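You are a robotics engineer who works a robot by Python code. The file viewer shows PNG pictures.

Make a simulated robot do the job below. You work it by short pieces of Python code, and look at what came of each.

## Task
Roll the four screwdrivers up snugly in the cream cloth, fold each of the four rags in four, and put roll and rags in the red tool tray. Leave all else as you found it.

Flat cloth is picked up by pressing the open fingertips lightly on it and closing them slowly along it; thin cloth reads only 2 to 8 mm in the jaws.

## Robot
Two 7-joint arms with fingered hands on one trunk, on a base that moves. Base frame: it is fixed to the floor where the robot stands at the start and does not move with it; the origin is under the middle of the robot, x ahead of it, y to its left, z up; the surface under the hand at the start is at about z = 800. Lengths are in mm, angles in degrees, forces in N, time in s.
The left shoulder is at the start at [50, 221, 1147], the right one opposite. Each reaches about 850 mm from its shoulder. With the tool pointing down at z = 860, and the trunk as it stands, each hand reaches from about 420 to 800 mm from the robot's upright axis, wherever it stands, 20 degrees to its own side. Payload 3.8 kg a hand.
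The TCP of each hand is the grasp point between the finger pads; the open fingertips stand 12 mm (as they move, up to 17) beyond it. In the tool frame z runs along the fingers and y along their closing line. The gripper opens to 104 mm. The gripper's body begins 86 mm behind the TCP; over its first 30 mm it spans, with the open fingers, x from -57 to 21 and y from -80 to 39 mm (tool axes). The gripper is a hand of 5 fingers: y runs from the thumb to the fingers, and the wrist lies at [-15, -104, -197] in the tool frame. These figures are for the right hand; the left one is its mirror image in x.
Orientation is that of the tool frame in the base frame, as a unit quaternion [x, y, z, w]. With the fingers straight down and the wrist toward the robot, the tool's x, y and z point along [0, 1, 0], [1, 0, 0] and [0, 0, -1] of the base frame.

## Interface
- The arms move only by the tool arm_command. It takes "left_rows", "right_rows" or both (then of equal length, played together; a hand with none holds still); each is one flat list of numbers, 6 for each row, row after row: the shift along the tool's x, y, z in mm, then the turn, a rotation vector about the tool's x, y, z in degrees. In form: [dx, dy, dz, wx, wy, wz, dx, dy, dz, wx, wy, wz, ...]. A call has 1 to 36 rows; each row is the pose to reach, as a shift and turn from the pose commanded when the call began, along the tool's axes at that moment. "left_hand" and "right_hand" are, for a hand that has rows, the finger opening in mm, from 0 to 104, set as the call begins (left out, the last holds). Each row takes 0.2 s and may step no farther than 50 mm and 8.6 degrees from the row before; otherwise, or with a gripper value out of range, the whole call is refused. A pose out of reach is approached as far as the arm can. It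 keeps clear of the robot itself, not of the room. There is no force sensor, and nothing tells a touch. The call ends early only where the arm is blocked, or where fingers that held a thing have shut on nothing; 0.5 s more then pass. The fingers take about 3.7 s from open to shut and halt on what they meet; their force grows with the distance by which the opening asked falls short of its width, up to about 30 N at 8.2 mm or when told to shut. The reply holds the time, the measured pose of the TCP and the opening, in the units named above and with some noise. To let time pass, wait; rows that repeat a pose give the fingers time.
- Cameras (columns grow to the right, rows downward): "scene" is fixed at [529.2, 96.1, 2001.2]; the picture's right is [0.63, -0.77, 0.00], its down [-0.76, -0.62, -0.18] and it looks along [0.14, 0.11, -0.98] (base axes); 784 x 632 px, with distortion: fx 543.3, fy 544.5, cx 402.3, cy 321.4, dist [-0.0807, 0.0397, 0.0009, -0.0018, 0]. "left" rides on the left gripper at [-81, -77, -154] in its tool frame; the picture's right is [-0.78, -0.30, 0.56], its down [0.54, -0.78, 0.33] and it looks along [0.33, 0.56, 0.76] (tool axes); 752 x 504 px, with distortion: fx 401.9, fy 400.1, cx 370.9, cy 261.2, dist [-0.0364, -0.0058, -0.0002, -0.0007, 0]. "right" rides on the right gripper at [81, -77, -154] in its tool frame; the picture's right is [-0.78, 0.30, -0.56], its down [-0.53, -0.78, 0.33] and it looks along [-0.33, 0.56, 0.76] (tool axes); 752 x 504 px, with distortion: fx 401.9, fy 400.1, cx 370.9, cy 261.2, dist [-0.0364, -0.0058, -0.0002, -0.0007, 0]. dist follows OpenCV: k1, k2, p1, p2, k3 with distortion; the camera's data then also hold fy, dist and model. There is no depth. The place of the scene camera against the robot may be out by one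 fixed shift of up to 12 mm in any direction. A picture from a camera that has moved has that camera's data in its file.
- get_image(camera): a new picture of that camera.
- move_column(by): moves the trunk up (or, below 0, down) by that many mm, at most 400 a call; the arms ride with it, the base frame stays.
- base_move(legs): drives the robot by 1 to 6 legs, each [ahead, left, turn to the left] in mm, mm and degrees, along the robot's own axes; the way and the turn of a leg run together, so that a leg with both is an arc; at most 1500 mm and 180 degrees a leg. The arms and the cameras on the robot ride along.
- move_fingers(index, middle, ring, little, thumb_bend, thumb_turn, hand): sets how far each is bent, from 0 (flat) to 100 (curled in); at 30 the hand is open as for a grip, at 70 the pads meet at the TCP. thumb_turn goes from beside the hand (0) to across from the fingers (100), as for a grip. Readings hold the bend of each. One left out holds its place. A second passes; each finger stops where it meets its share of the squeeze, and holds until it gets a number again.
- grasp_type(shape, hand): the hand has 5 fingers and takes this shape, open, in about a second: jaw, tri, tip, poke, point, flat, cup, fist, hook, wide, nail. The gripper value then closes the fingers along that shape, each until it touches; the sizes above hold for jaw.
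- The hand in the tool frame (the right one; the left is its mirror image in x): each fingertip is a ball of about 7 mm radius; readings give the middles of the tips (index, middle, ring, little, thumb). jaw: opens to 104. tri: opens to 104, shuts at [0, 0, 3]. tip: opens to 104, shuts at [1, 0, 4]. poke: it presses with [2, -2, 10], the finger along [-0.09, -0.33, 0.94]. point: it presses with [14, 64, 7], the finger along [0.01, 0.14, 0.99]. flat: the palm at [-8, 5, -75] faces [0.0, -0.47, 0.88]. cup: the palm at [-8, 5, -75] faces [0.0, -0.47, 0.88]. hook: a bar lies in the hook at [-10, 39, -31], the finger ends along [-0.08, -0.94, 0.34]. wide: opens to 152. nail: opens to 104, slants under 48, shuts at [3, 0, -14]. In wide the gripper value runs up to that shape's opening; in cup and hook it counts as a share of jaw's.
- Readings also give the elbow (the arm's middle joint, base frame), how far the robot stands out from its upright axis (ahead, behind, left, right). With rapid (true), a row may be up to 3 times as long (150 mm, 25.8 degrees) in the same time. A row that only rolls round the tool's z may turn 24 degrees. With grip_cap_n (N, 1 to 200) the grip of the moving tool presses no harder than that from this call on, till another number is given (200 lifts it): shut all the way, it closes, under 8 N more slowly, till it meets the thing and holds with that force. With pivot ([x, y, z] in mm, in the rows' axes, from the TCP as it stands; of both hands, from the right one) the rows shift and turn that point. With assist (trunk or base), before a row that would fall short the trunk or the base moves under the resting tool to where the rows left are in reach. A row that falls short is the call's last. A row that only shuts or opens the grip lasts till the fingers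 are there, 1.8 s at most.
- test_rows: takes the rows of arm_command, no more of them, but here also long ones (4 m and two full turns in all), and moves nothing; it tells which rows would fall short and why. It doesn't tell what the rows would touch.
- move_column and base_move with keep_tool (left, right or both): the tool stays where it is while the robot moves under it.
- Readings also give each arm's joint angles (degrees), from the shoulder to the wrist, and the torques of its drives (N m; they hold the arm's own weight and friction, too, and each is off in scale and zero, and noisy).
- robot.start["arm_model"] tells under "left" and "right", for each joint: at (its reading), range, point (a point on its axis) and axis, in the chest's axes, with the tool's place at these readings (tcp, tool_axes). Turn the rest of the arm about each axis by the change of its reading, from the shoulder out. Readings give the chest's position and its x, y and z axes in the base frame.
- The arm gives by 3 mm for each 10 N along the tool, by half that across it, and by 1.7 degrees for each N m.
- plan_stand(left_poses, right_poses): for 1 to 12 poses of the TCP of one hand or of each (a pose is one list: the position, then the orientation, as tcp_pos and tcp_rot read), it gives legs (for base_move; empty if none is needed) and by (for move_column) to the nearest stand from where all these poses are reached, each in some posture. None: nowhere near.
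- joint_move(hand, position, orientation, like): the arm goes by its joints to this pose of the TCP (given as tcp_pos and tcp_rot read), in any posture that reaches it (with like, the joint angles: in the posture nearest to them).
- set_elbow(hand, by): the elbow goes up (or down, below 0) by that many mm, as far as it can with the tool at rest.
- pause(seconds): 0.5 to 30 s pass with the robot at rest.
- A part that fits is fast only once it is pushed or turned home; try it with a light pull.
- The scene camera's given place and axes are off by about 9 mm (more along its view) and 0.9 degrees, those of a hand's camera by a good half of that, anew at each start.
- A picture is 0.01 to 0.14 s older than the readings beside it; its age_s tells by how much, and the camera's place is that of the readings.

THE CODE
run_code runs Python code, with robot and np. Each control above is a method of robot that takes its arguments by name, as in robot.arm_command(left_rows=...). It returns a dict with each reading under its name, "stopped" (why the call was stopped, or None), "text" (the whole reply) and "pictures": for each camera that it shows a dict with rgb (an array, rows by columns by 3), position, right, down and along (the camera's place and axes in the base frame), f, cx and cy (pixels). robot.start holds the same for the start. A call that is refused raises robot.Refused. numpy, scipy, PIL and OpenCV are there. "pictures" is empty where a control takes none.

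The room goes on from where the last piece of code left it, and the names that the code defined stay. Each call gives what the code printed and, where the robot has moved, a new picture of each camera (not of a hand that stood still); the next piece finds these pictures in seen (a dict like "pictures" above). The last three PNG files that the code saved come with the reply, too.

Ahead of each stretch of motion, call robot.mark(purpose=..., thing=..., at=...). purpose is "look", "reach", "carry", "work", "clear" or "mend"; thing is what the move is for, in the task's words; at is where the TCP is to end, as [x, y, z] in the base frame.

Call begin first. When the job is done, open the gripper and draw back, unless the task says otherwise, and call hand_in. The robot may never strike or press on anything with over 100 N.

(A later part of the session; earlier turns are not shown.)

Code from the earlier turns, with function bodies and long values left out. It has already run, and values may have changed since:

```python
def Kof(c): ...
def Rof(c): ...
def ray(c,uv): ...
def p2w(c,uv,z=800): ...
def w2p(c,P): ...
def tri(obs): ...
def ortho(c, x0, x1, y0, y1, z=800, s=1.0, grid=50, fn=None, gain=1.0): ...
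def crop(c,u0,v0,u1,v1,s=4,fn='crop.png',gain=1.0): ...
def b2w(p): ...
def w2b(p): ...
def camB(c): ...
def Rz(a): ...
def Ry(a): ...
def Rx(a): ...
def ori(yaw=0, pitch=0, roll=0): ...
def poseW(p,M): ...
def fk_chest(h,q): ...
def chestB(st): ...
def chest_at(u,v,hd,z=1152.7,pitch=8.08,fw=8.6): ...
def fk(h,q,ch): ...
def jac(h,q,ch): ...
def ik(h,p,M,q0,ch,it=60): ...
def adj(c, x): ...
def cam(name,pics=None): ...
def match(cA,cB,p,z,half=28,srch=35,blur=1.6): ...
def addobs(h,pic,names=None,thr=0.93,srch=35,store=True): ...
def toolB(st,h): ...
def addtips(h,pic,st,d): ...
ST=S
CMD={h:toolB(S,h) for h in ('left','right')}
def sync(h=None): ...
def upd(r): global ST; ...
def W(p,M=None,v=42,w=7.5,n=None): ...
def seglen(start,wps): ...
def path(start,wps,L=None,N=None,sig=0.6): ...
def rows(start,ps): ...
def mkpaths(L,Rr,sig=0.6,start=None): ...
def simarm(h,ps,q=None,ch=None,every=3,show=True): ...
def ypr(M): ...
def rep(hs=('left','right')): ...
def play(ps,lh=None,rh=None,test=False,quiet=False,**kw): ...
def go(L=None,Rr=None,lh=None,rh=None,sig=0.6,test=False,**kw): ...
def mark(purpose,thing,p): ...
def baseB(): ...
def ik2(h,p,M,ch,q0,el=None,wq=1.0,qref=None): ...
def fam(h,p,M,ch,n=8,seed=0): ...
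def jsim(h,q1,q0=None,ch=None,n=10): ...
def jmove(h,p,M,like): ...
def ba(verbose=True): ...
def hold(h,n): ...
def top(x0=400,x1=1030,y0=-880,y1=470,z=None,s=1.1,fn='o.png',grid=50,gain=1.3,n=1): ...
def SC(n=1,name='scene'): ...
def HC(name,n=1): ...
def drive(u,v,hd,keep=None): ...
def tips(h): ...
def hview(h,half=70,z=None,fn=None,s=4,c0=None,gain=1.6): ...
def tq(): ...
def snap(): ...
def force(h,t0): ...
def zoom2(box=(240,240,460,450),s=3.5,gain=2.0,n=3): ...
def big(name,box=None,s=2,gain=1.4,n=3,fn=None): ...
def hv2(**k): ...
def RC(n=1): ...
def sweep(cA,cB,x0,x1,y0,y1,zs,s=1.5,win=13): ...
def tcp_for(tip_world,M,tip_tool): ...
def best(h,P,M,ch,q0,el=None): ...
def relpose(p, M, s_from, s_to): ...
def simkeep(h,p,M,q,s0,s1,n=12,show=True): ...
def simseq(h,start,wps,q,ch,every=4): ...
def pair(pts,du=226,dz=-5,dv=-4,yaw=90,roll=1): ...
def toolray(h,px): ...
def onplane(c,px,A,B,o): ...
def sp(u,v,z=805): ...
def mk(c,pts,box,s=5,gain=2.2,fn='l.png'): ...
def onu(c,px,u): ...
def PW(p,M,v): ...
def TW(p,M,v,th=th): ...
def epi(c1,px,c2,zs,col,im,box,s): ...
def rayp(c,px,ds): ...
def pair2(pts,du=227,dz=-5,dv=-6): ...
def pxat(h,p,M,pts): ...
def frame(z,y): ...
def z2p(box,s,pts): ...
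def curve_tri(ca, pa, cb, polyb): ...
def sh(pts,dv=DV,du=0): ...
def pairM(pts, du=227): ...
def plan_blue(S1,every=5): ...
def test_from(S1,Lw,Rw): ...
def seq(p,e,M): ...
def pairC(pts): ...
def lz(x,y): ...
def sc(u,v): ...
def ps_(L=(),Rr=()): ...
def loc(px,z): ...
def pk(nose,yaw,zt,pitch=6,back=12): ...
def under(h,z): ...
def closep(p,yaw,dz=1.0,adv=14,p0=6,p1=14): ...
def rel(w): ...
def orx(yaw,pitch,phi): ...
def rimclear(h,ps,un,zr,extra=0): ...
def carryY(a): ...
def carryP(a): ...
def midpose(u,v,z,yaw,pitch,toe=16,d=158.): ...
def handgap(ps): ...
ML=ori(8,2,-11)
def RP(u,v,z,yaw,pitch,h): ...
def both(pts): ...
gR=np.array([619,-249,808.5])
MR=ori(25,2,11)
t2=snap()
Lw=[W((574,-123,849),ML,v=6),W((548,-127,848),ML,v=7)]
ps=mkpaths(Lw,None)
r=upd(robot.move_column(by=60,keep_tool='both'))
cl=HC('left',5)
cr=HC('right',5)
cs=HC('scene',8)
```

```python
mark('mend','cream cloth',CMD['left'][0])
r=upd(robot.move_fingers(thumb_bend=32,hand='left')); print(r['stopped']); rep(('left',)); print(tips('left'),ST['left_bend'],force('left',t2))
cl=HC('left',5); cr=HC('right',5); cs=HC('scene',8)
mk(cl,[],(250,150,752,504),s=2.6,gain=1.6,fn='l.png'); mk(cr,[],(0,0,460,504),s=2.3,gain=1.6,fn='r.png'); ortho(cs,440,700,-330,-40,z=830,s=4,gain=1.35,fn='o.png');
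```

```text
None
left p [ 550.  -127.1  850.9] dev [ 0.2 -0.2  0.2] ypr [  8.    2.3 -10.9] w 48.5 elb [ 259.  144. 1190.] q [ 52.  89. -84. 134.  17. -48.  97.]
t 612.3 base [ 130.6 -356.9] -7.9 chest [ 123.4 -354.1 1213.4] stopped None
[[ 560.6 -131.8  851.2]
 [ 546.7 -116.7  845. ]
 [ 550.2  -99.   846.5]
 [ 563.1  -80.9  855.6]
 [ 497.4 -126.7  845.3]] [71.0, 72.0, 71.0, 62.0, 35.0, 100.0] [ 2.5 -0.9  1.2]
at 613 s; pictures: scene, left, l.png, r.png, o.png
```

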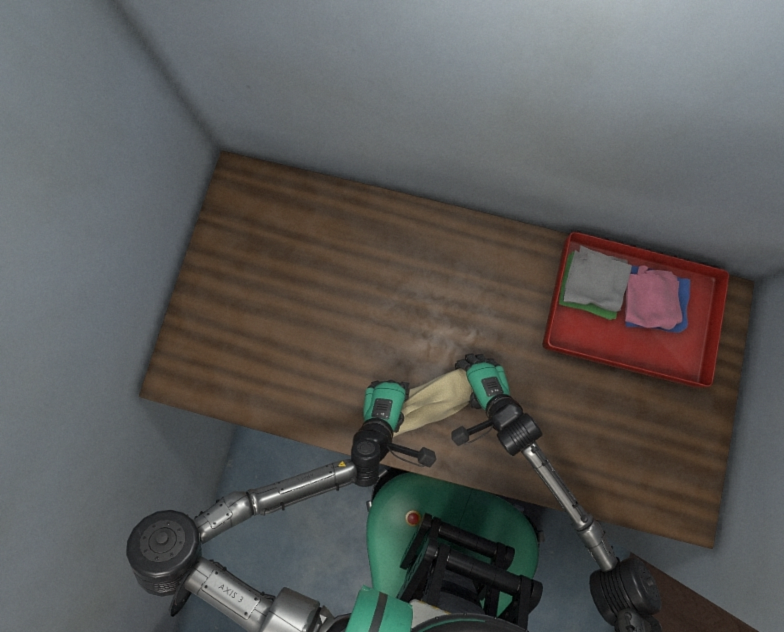

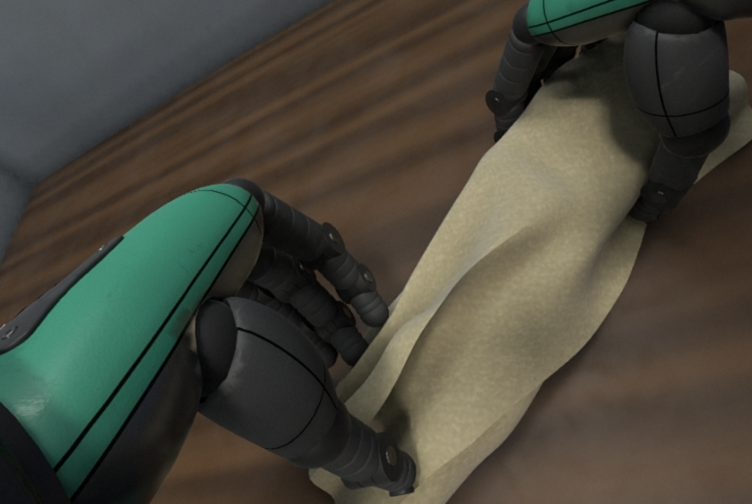

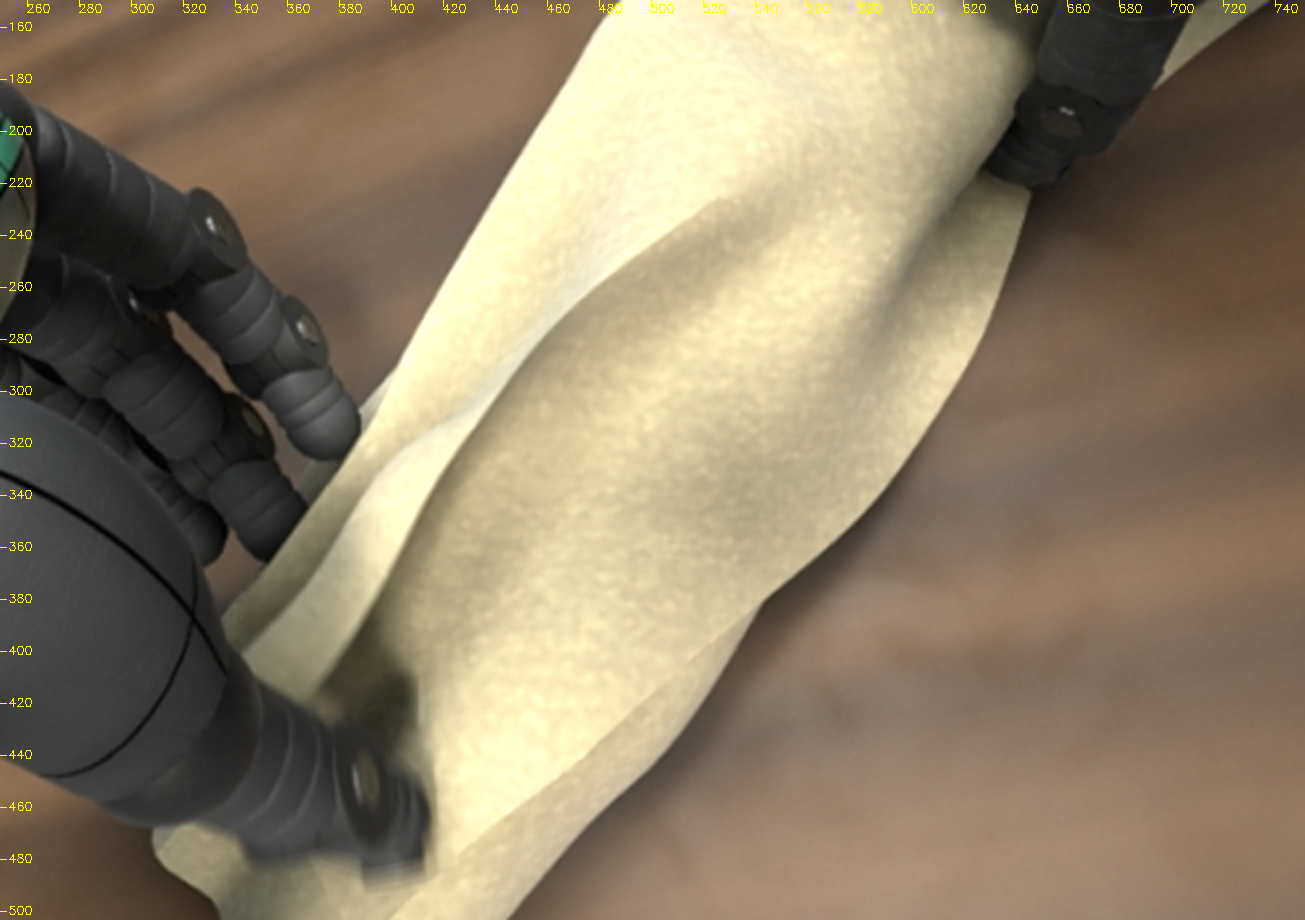

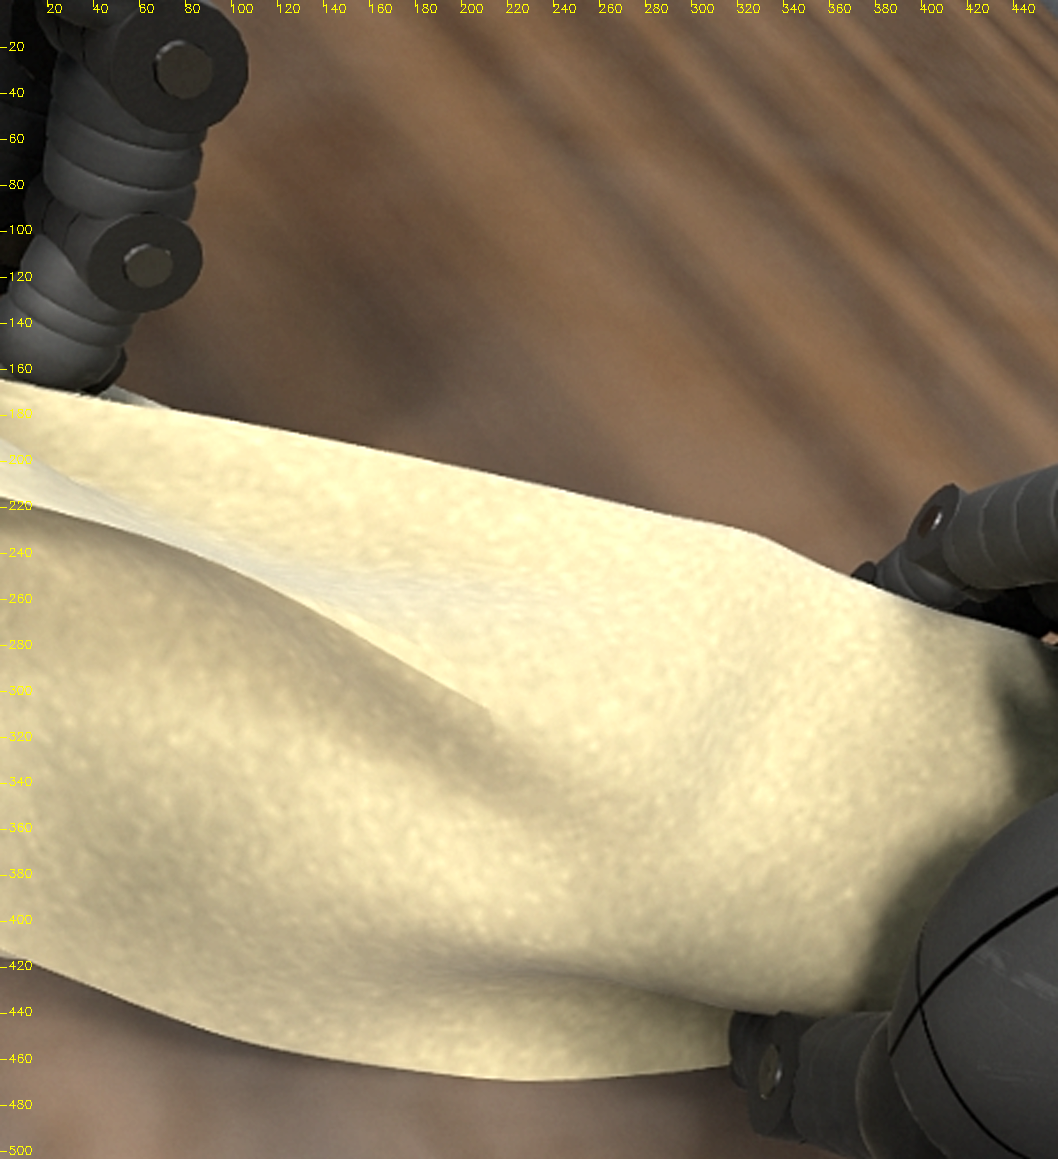

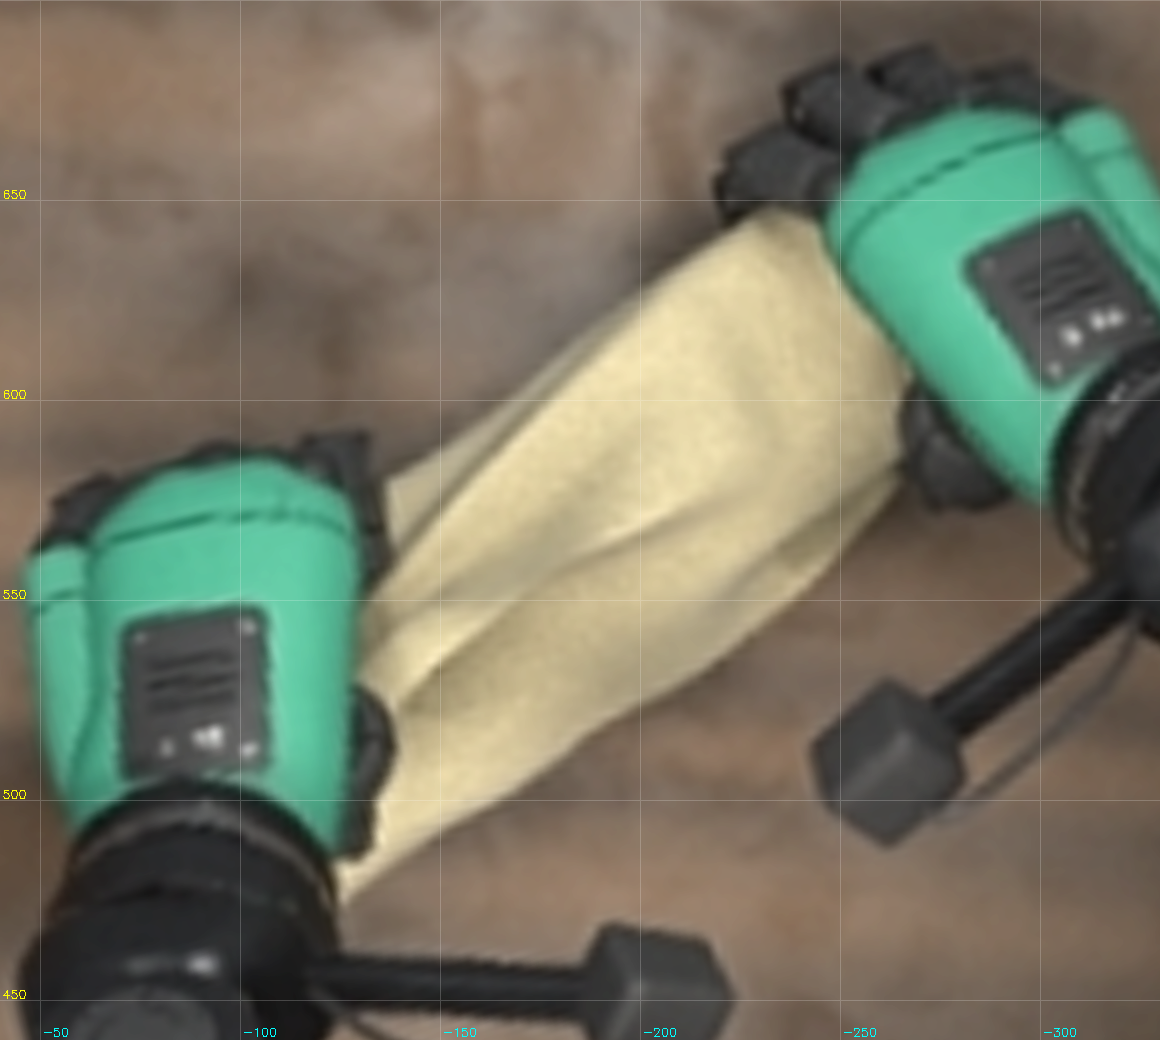

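```python
r=upd(robot.move_fingers(index=30,middle=30,ring=30,little=30,hand='left')); rep(('left',)); print(tips('left'),ST['left_bend'],force('left',t2))
cl=HC('left',4); cs=HC('scene',6)
print(ST['left_fingertips'])
for z in (822,835): print(z,p2w(cl,np.array([(400,503),(440,477),(490,428),(540,382),(445,503),(500,440),(385,410),(345,440)],float),z).round().tolist())
mk(cl,[],(250,150,752,504),s=2.6,gain=1.6,fn='l.png'); ortho(cs,440,700,-330,-40,z=830,s=4,gain=1.35,fn='o.png');
```

```text
left p [ 547.9 -127.   848.3] dev [-1.9 -0.1 -2.4] ypr [  8.1   1.8 -10.9] w 81.5 elb [ 259.  144. 1190.] q [ 52.  89. -85. 134.  17. -48.  97.]
t 614.1 base [ 130.6 -356.9] -7.9 chest [ 123.6 -354.  1213.3] stopped None
[[ 587.4 -127.3  846.8]
 [ 573.  -114.2  838.7]
 [ 580.8  -97.   838.9]
 [ 587.1  -78.   857.4]
 [ 491.5 -125.8  842.9]] [45.0, 54.0, 46.0, 43.0, 34.0, 100.0] [-2.9 -0.3 -3.5]
[[-5.3, 39.0, 3.8], [10.9, 26.3, 8.5], [26.6, 36.5, 5.7], [40.7, 46.0, -15.6], [9.6, -55.8, 1.8]]
822 [[480.0, -117.0, 822.0], [487.0, -137.0, 822.0], [501.0, -163.0, 822.0], [514.0, -189.0, 822.0], [477.0, -136.0, 822.0], [495.0, -166.0, 822.0], [520.0, -118.0, 822.0], [511.0, -94.0, 822.0]]
835 [[480.0, -122.0, 835.0], [486.0, -140.0, 835.0], [499.0, -165.0, 835.0], [511.0, -189.0, 835.0], [477.0, -140.0, 835.0], [494.0, -167.0, 835.0], [517.0, -122.0, 835.0], [509.0, -101.0, 835.0]]
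at 614 s; pictures: scene, left, l.png, o.png
```

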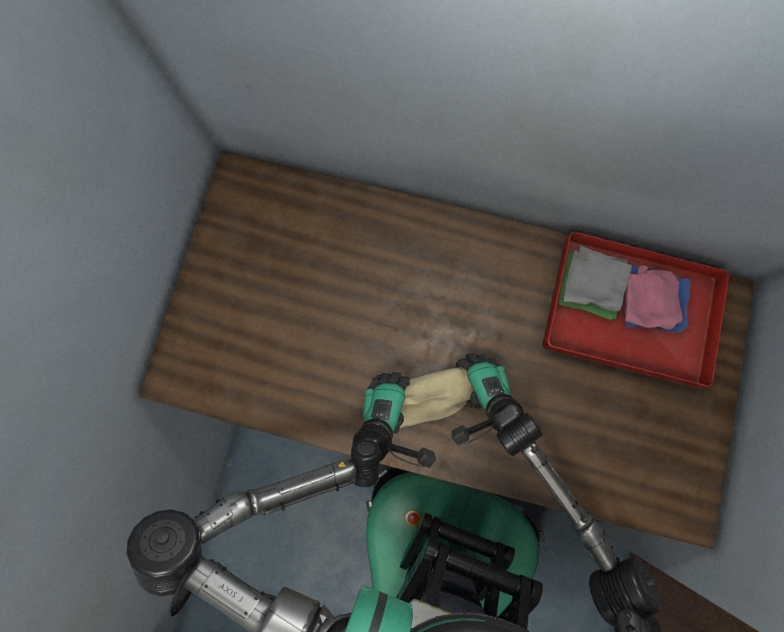

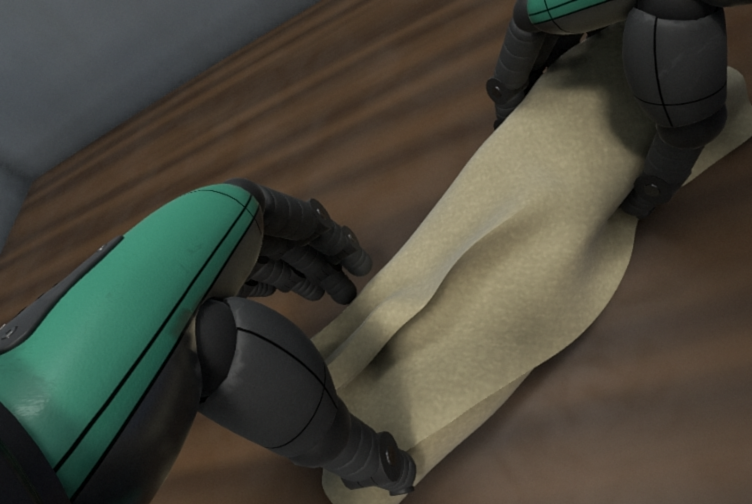

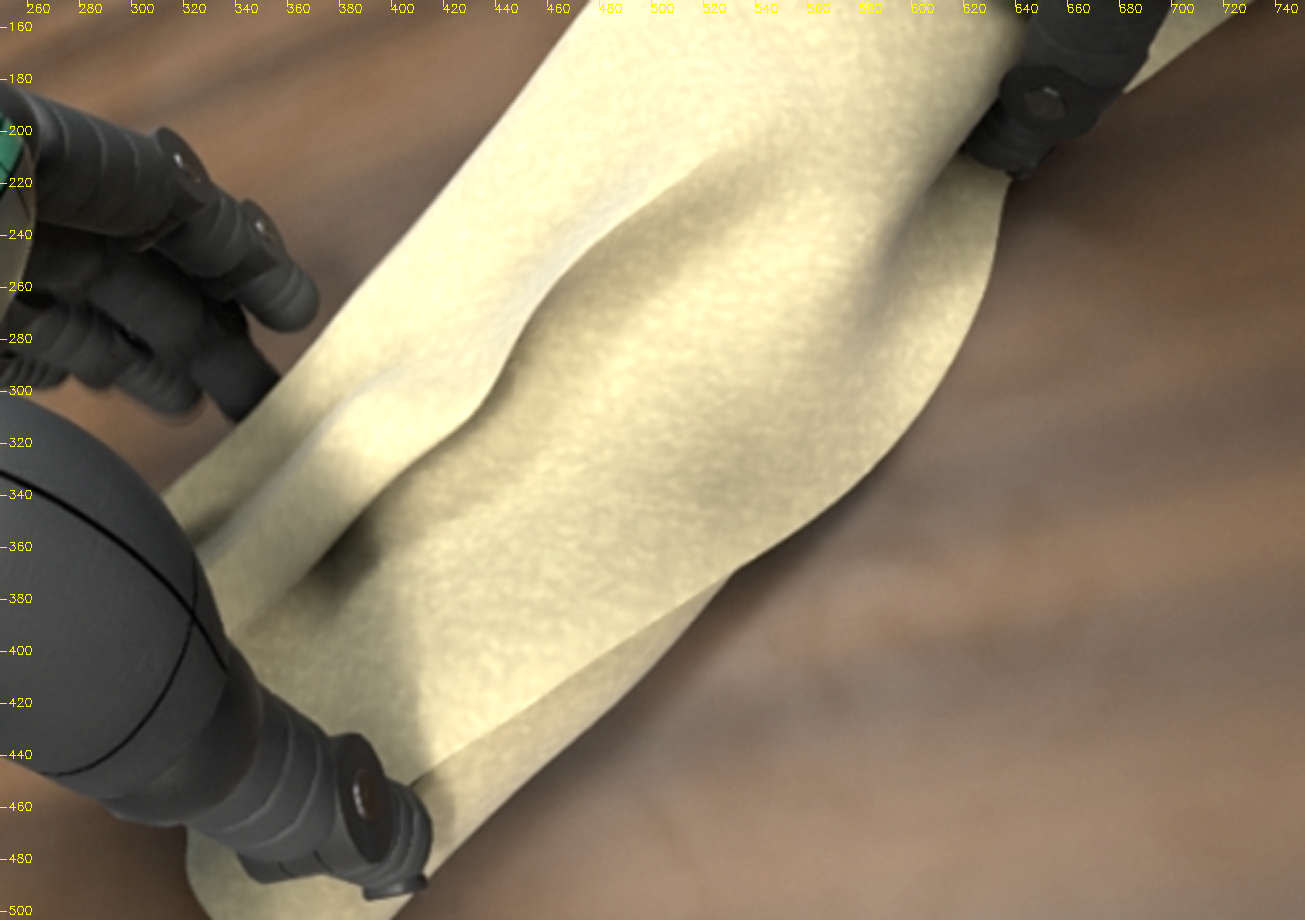

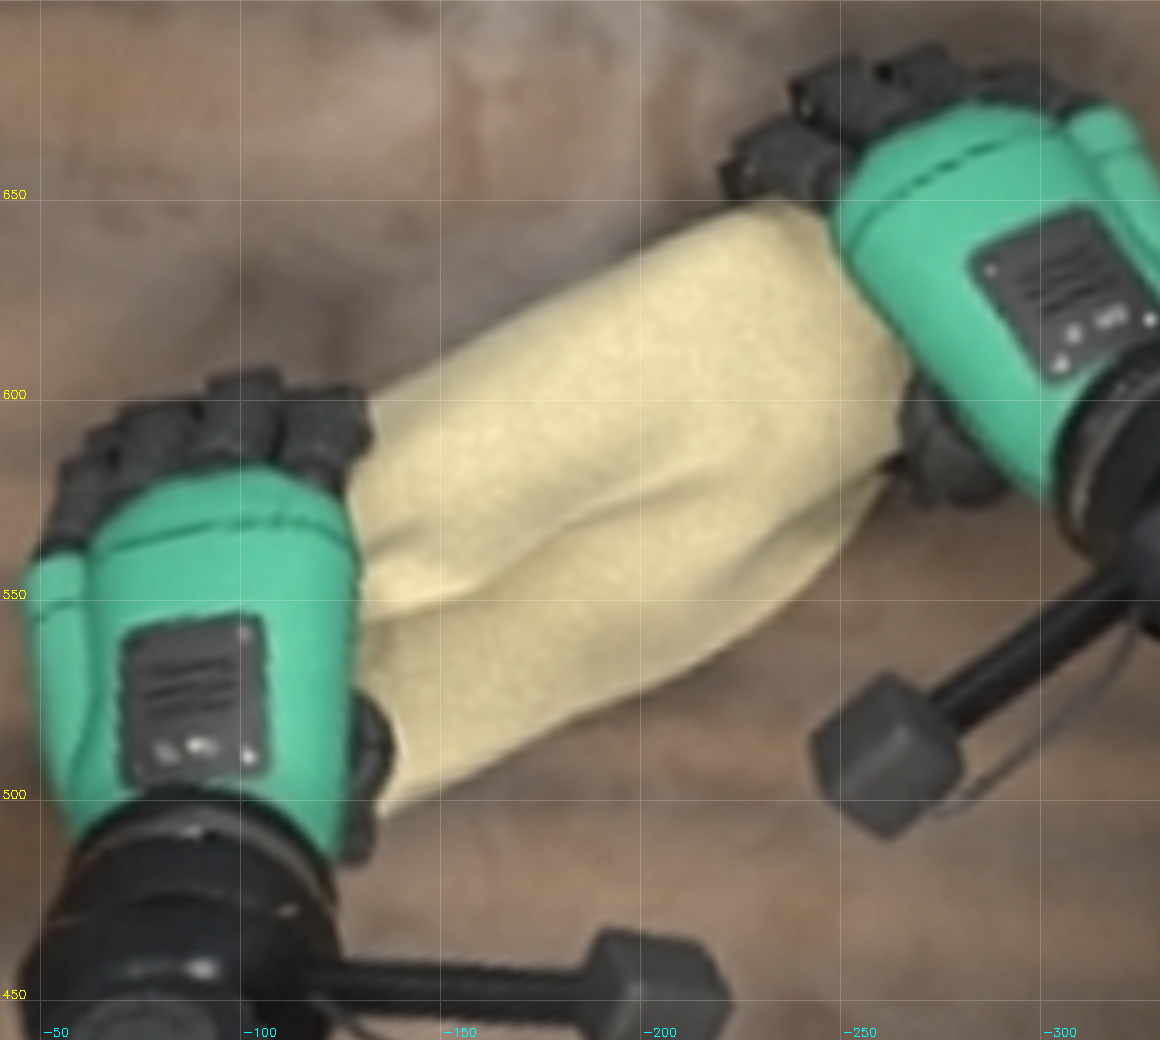

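```python
CMD['left']=(np.array([548,-127,848.]),ML); CMD['right']=(gR+[0,0,0.8],MR)
t104=np.array([0,-59,2.2]); M1=ori(20,4,-11)
Lw=[W((549,-127,862),ML,n=2),W(tcp_for((508,-123,859),ori(15,3,-11),t104),ori(15,3,-11),n=4),W(tcp_for((521,-119,855),M1,t104),M1,n=3),W(tcp_for((521,-119,847),M1,t104),M1,n=2)]
ps=mkpaths(Lw,None); print(handgap(ps)); simarm('left',ps['left'],every=4)
mark('mend','cream cloth',Lw[-1]['p'])
play(ps,lh=104); t3=snap(); print(tips('left'),ST['left_bend'],force('left',t2))
cl=HC('left',4); cs=HC('scene',6)
mk(cl,[],(250,150,752,504),s=2.6,gain=1.6,fn='l.png'); ortho(cs,440,700,-330,-40,z=830,s=4,gain=1.35,fn='o.png');
```

```text
[41. 44. 45. 44. 43. 43. 42. 40. 38. 36. 34. 33.]
left 0 [ 548.3 -127.   852. ] q [ 52.  90. -84. 134.  18. -48.  96.] err 0.0 0.0 elb [ 258.  145. 1191.] wr [ 431.  -91. 1039.]
left 4 [ 558.8 -114.7  863.4] q [ 53.  90. -83. 134.  19. -50.  98.] err 0.1 0.0 elb [ 256.  146. 1195.] wr [ 437.  -88. 1049.]
left 8 [ 573.9 -100.2  861.6] q [ 53.  89. -83. 132.  18. -55. 104.] err 0.0 0.0 elb [ 263.  144. 1189.] wr [ 446.  -89. 1045.]
left 11 [576.  -98.5 853.3] q [ 53.  87. -84. 131.  16. -55. 105.] err 0.0 0.0 elb [ 267.  142. 1184.] wr [ 448.  -90. 1036.]
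left p [576.  -99.1 853.5] dev [ 0.  -0.6  0.2] ypr [ 20.    3.8 -11. ] w 98.0 elb [ 267.  142. 1184.] q [ 52.  87. -83. 131.  17. -55. 105.]
t 617.2 base [ 130.6 -356.9] -7.9 chest [ 123.7 -353.9 1213.3] stopped None
[[ 632.7  -85.1  856.3]
 [ 628.3  -69.3  851.7]
 [ 623.7  -53.3  851.3]
 [ 614.1  -36.7  867.3]
 [ 521.5 -120.   847.4]] [30.0, 30.0, 30.0, 30.0, 34.0, 97.0] [-2.3 -0.9 -4.8]
at 617 s; pictures: scene, left, l.png, o.png
```

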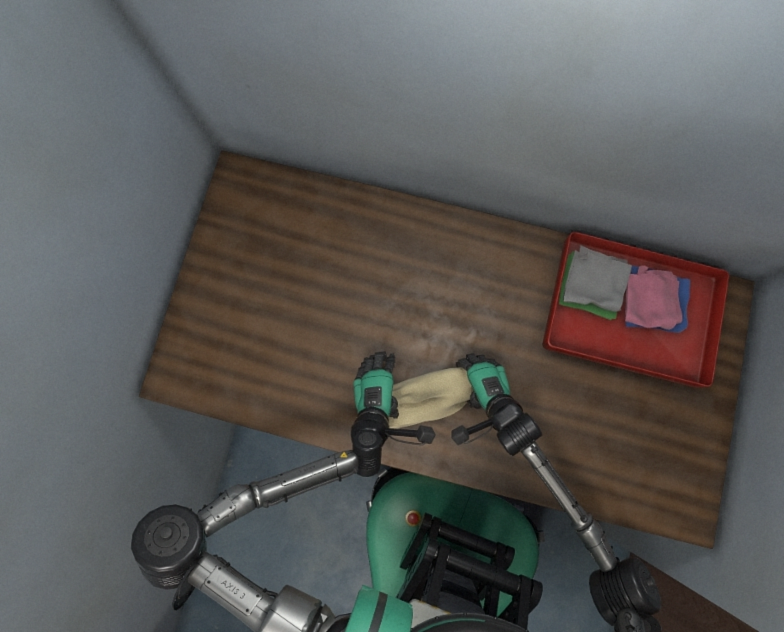

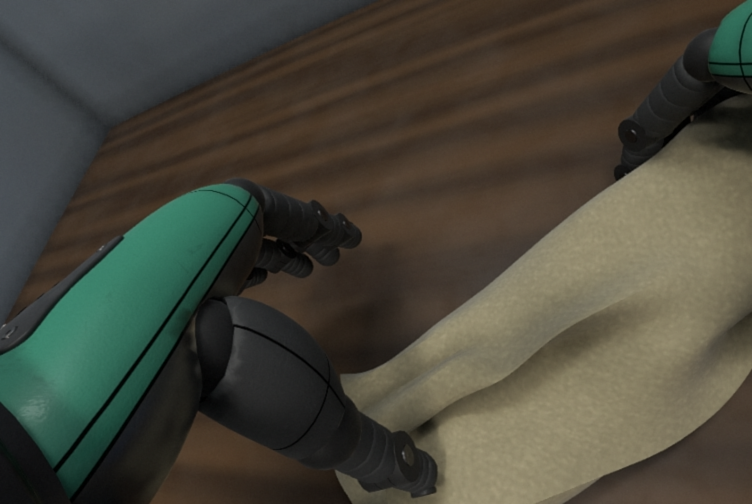

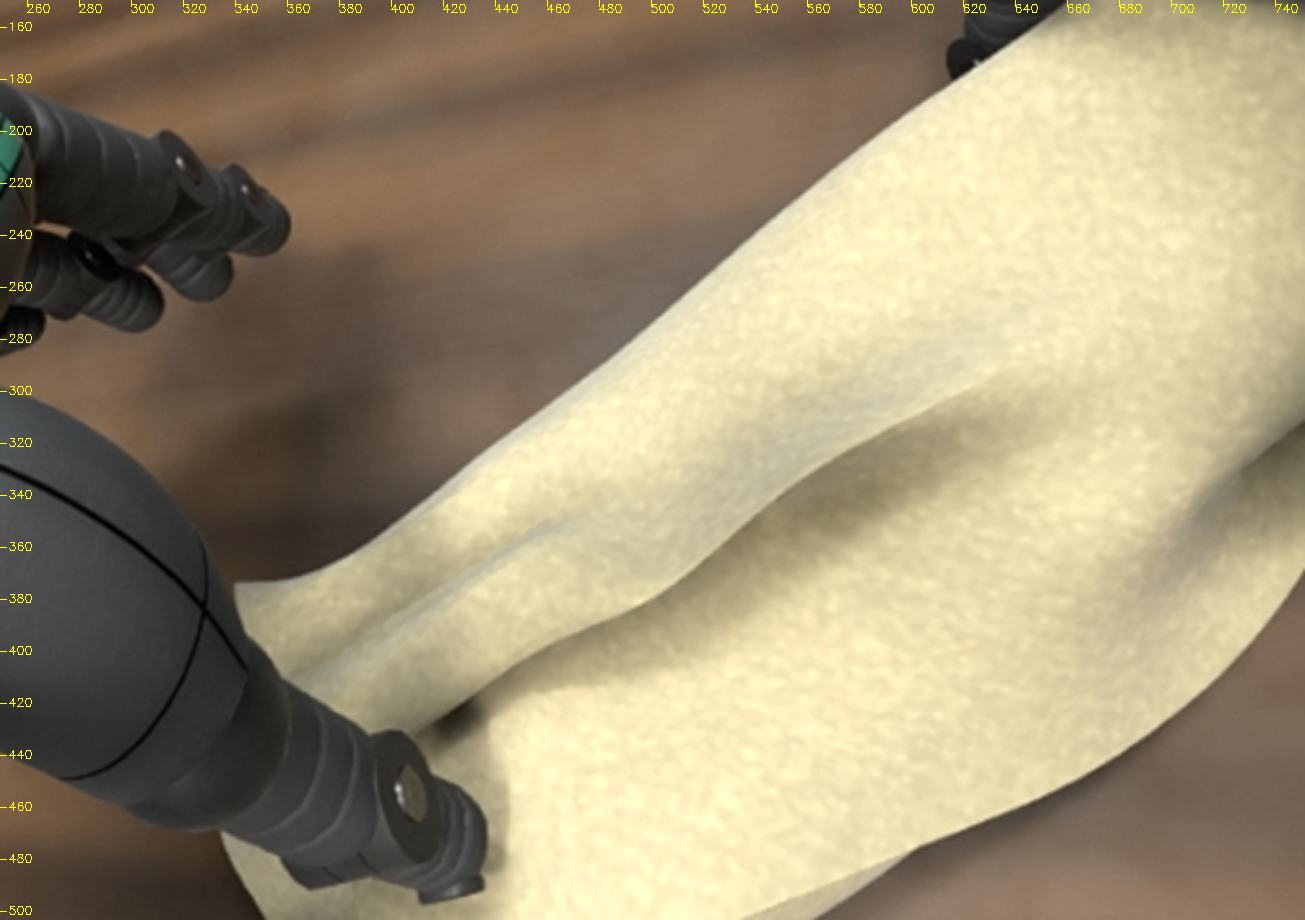

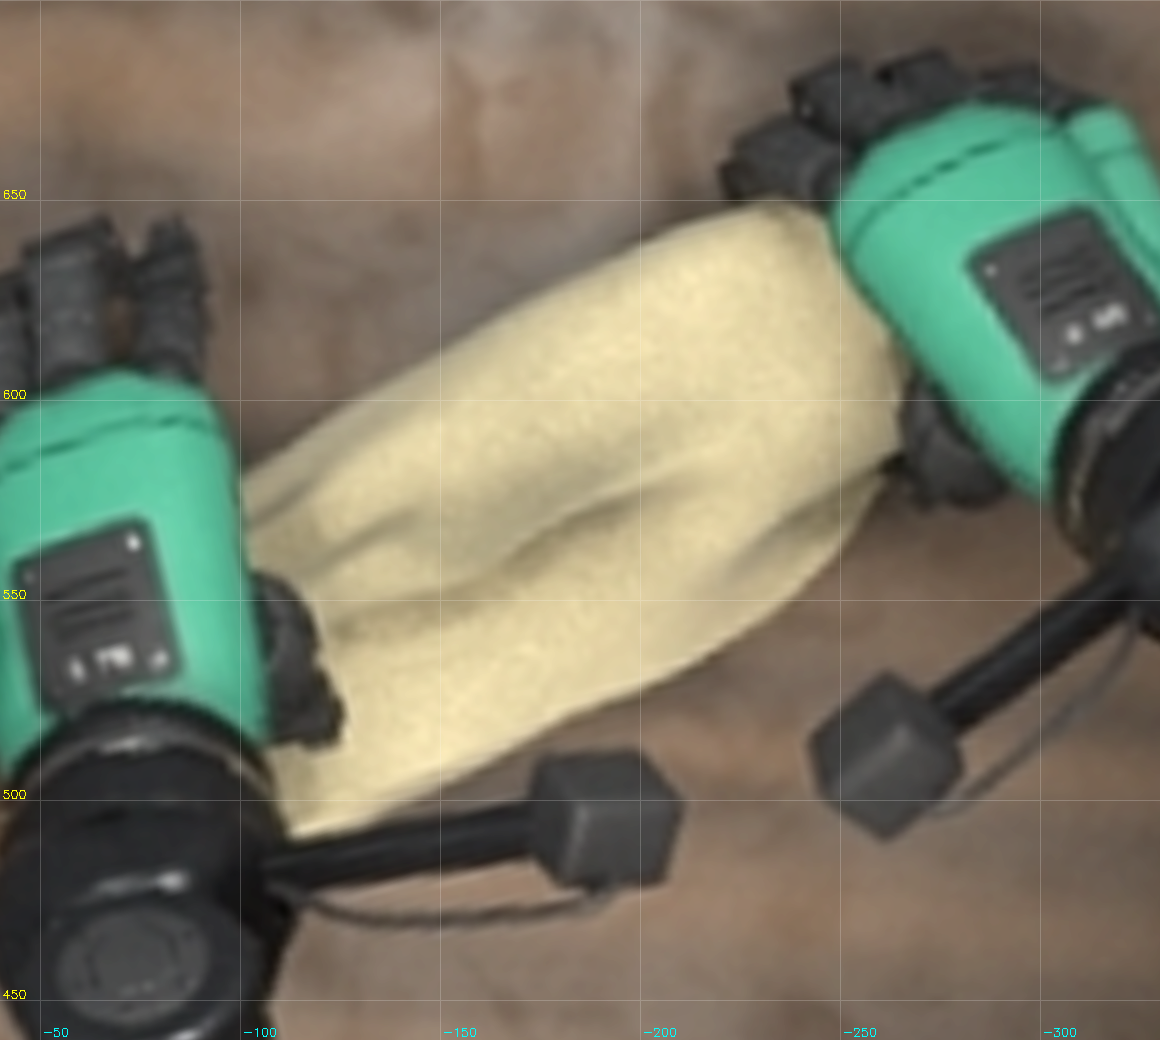

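```python
import inspect
print(CMD)
rep()
```

```text
{'left': (array([576. , -98.5, 853.3]), array([[-0.3,  0.9,  0.1],
       [ 0.9,  0.3, -0.2],
       [-0.2,  0.1, -1. ]])), 'right': (array([ 619. , -249. ,  809.3]), array([[-0.4,  0.9, -0. ],
       [ 0.9,  0.4,  0.2],
       [ 0.2,  0. , -1. ]]))}
left p [576.  -99.1 853.5] dev [ 0.  -0.6  0.2] ypr [ 20.    3.8 -11. ] w 98.0 elb [ 267.  142. 1184.] q [ 52.  87. -83. 131.  17. -55. 105.]
right p [ 618.8 -249.   808.8] dev [-0.2  0.  -0.5] ypr [24.9  1.9 10.9] w 48.5 elb [ 317. -585.  983.] q [ 41.   1. -60.  79.  23. -58.  31.]
t 617.2 base [ 130.6 -356.9] -7.9 chest [ 123.7 -353.9 1213.3] stopped None
at 617 s; pictures: none, as the robot has not moved
```

```python
top(400,800,-420,20,z=825,s=2.2,fn='o.png')
big('left',s=1.5,fn='l.png')
big('right',s=1.5,fn='r.png')
```

```text
at 617 s; pictures: o.png, l.png, r.png
```

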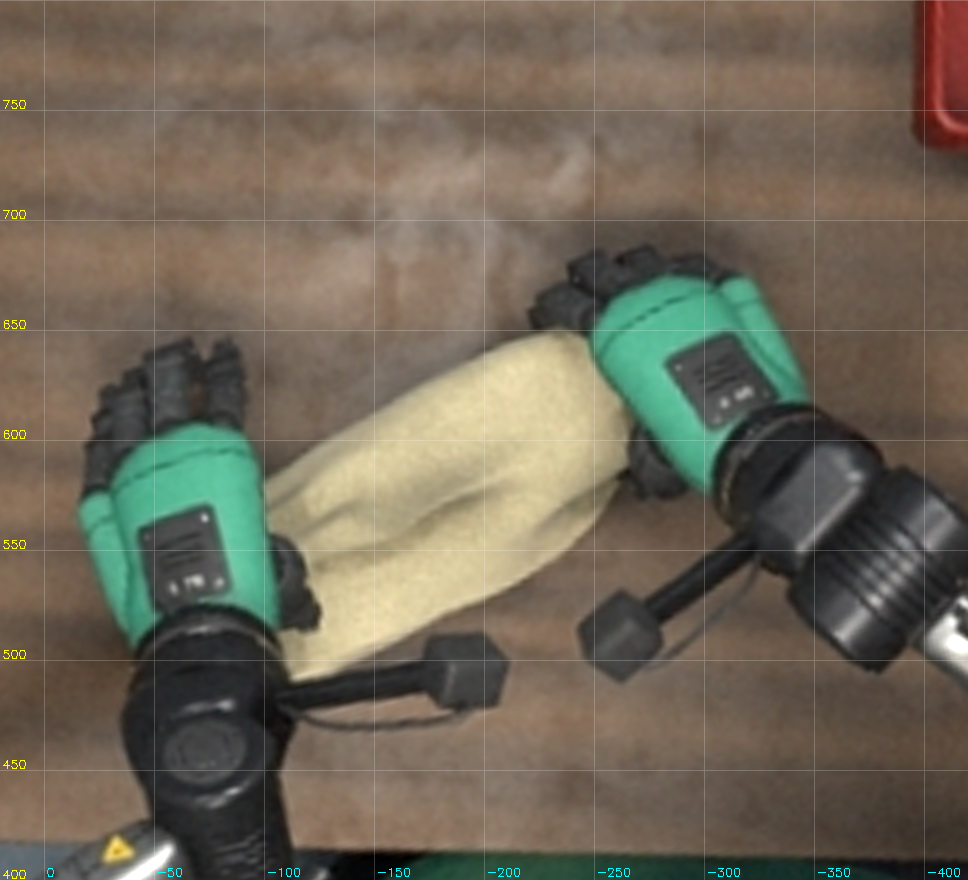

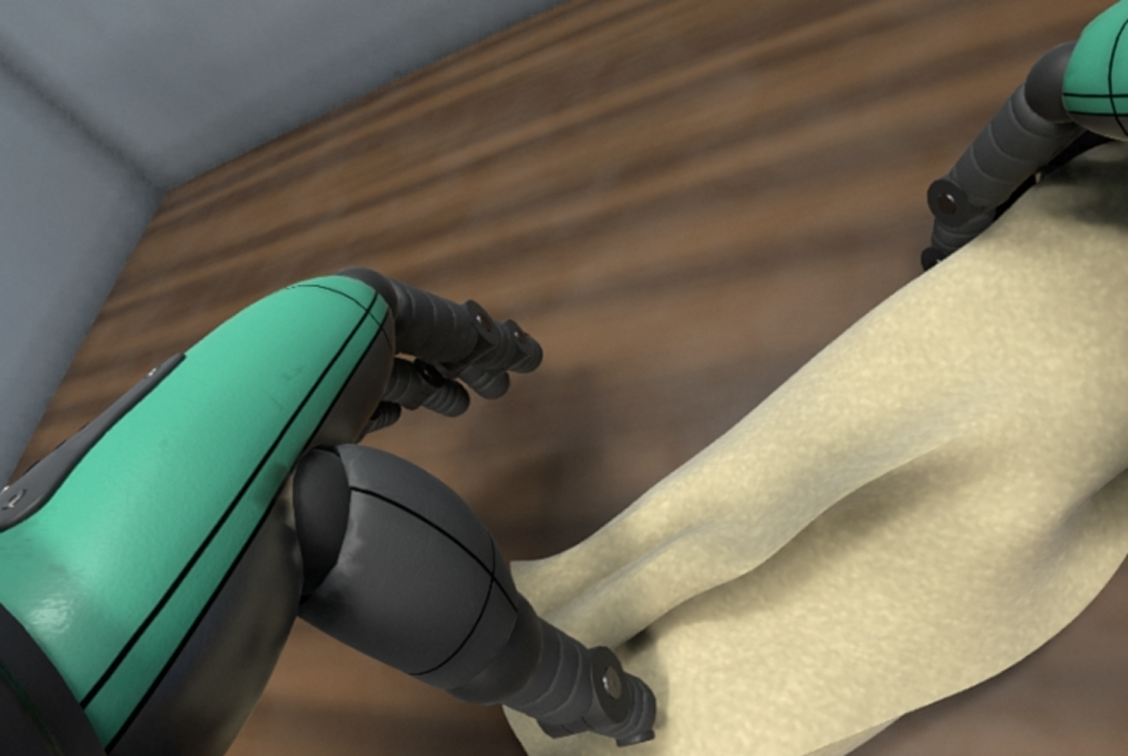

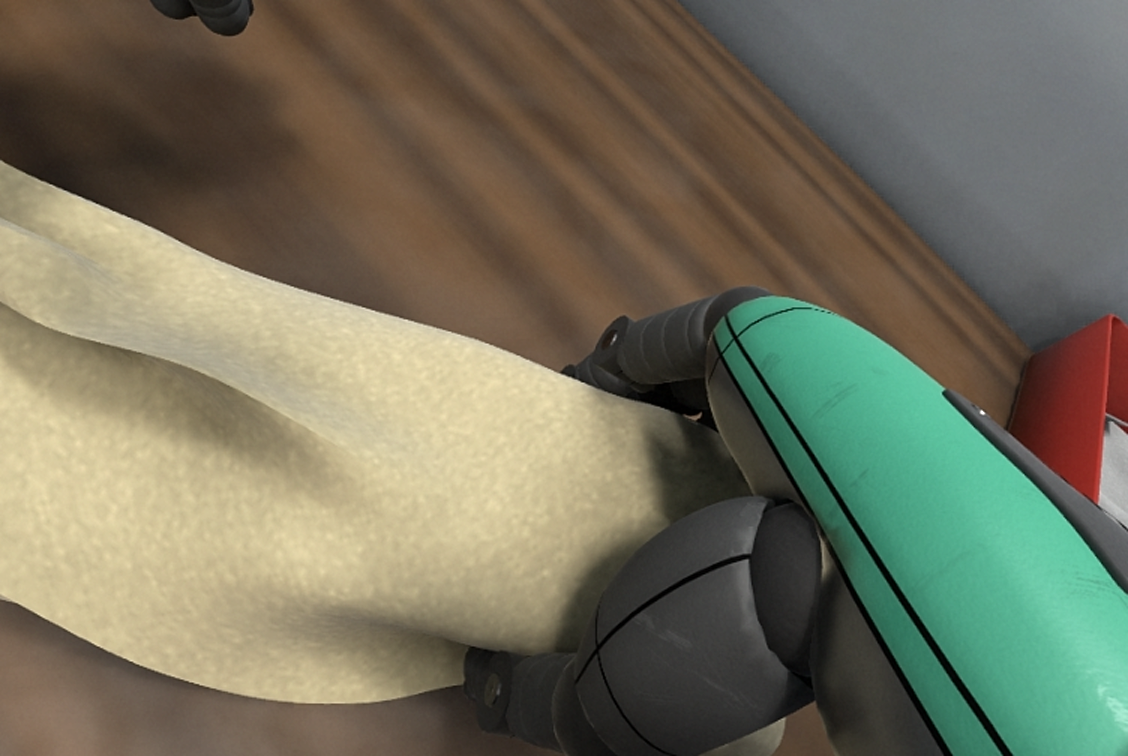

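```python
pts=[(521,-119,845),(509,-125,844.5),(498.6,-130.5,840.2)]
L=[W(tcp_for(p,M1,t104),M1,v=8) for p in pts]
mark('mend','cream cloth roll',L[-1]['p'])
go(L=L,sig=0.3)
print(force('left',t3), tips('left')[4])
big('left',s=1.5,fn='l.png'); top(400,800,-420,20,z=825,s=2.2,fn='o.png')
```

```text
left p [ 553.4 -110.1  846.3] dev [-0.2 -0.1 -0.2] ypr [ 20.1   3.7 -11. ] w 98.0 elb [ 265.  143. 1183.] q [ 50.  87. -84. 134.  12. -58. 109.]
t 618.2 base [ 130.6 -356.9] -7.9 chest [ 123.6 -353.9 1213.3] stopped None
[ 1.5 -0.7 -1.5] [ 498.8 -131.1  840.3]
at 618 s; pictures: scene, left, l.png, o.png
```

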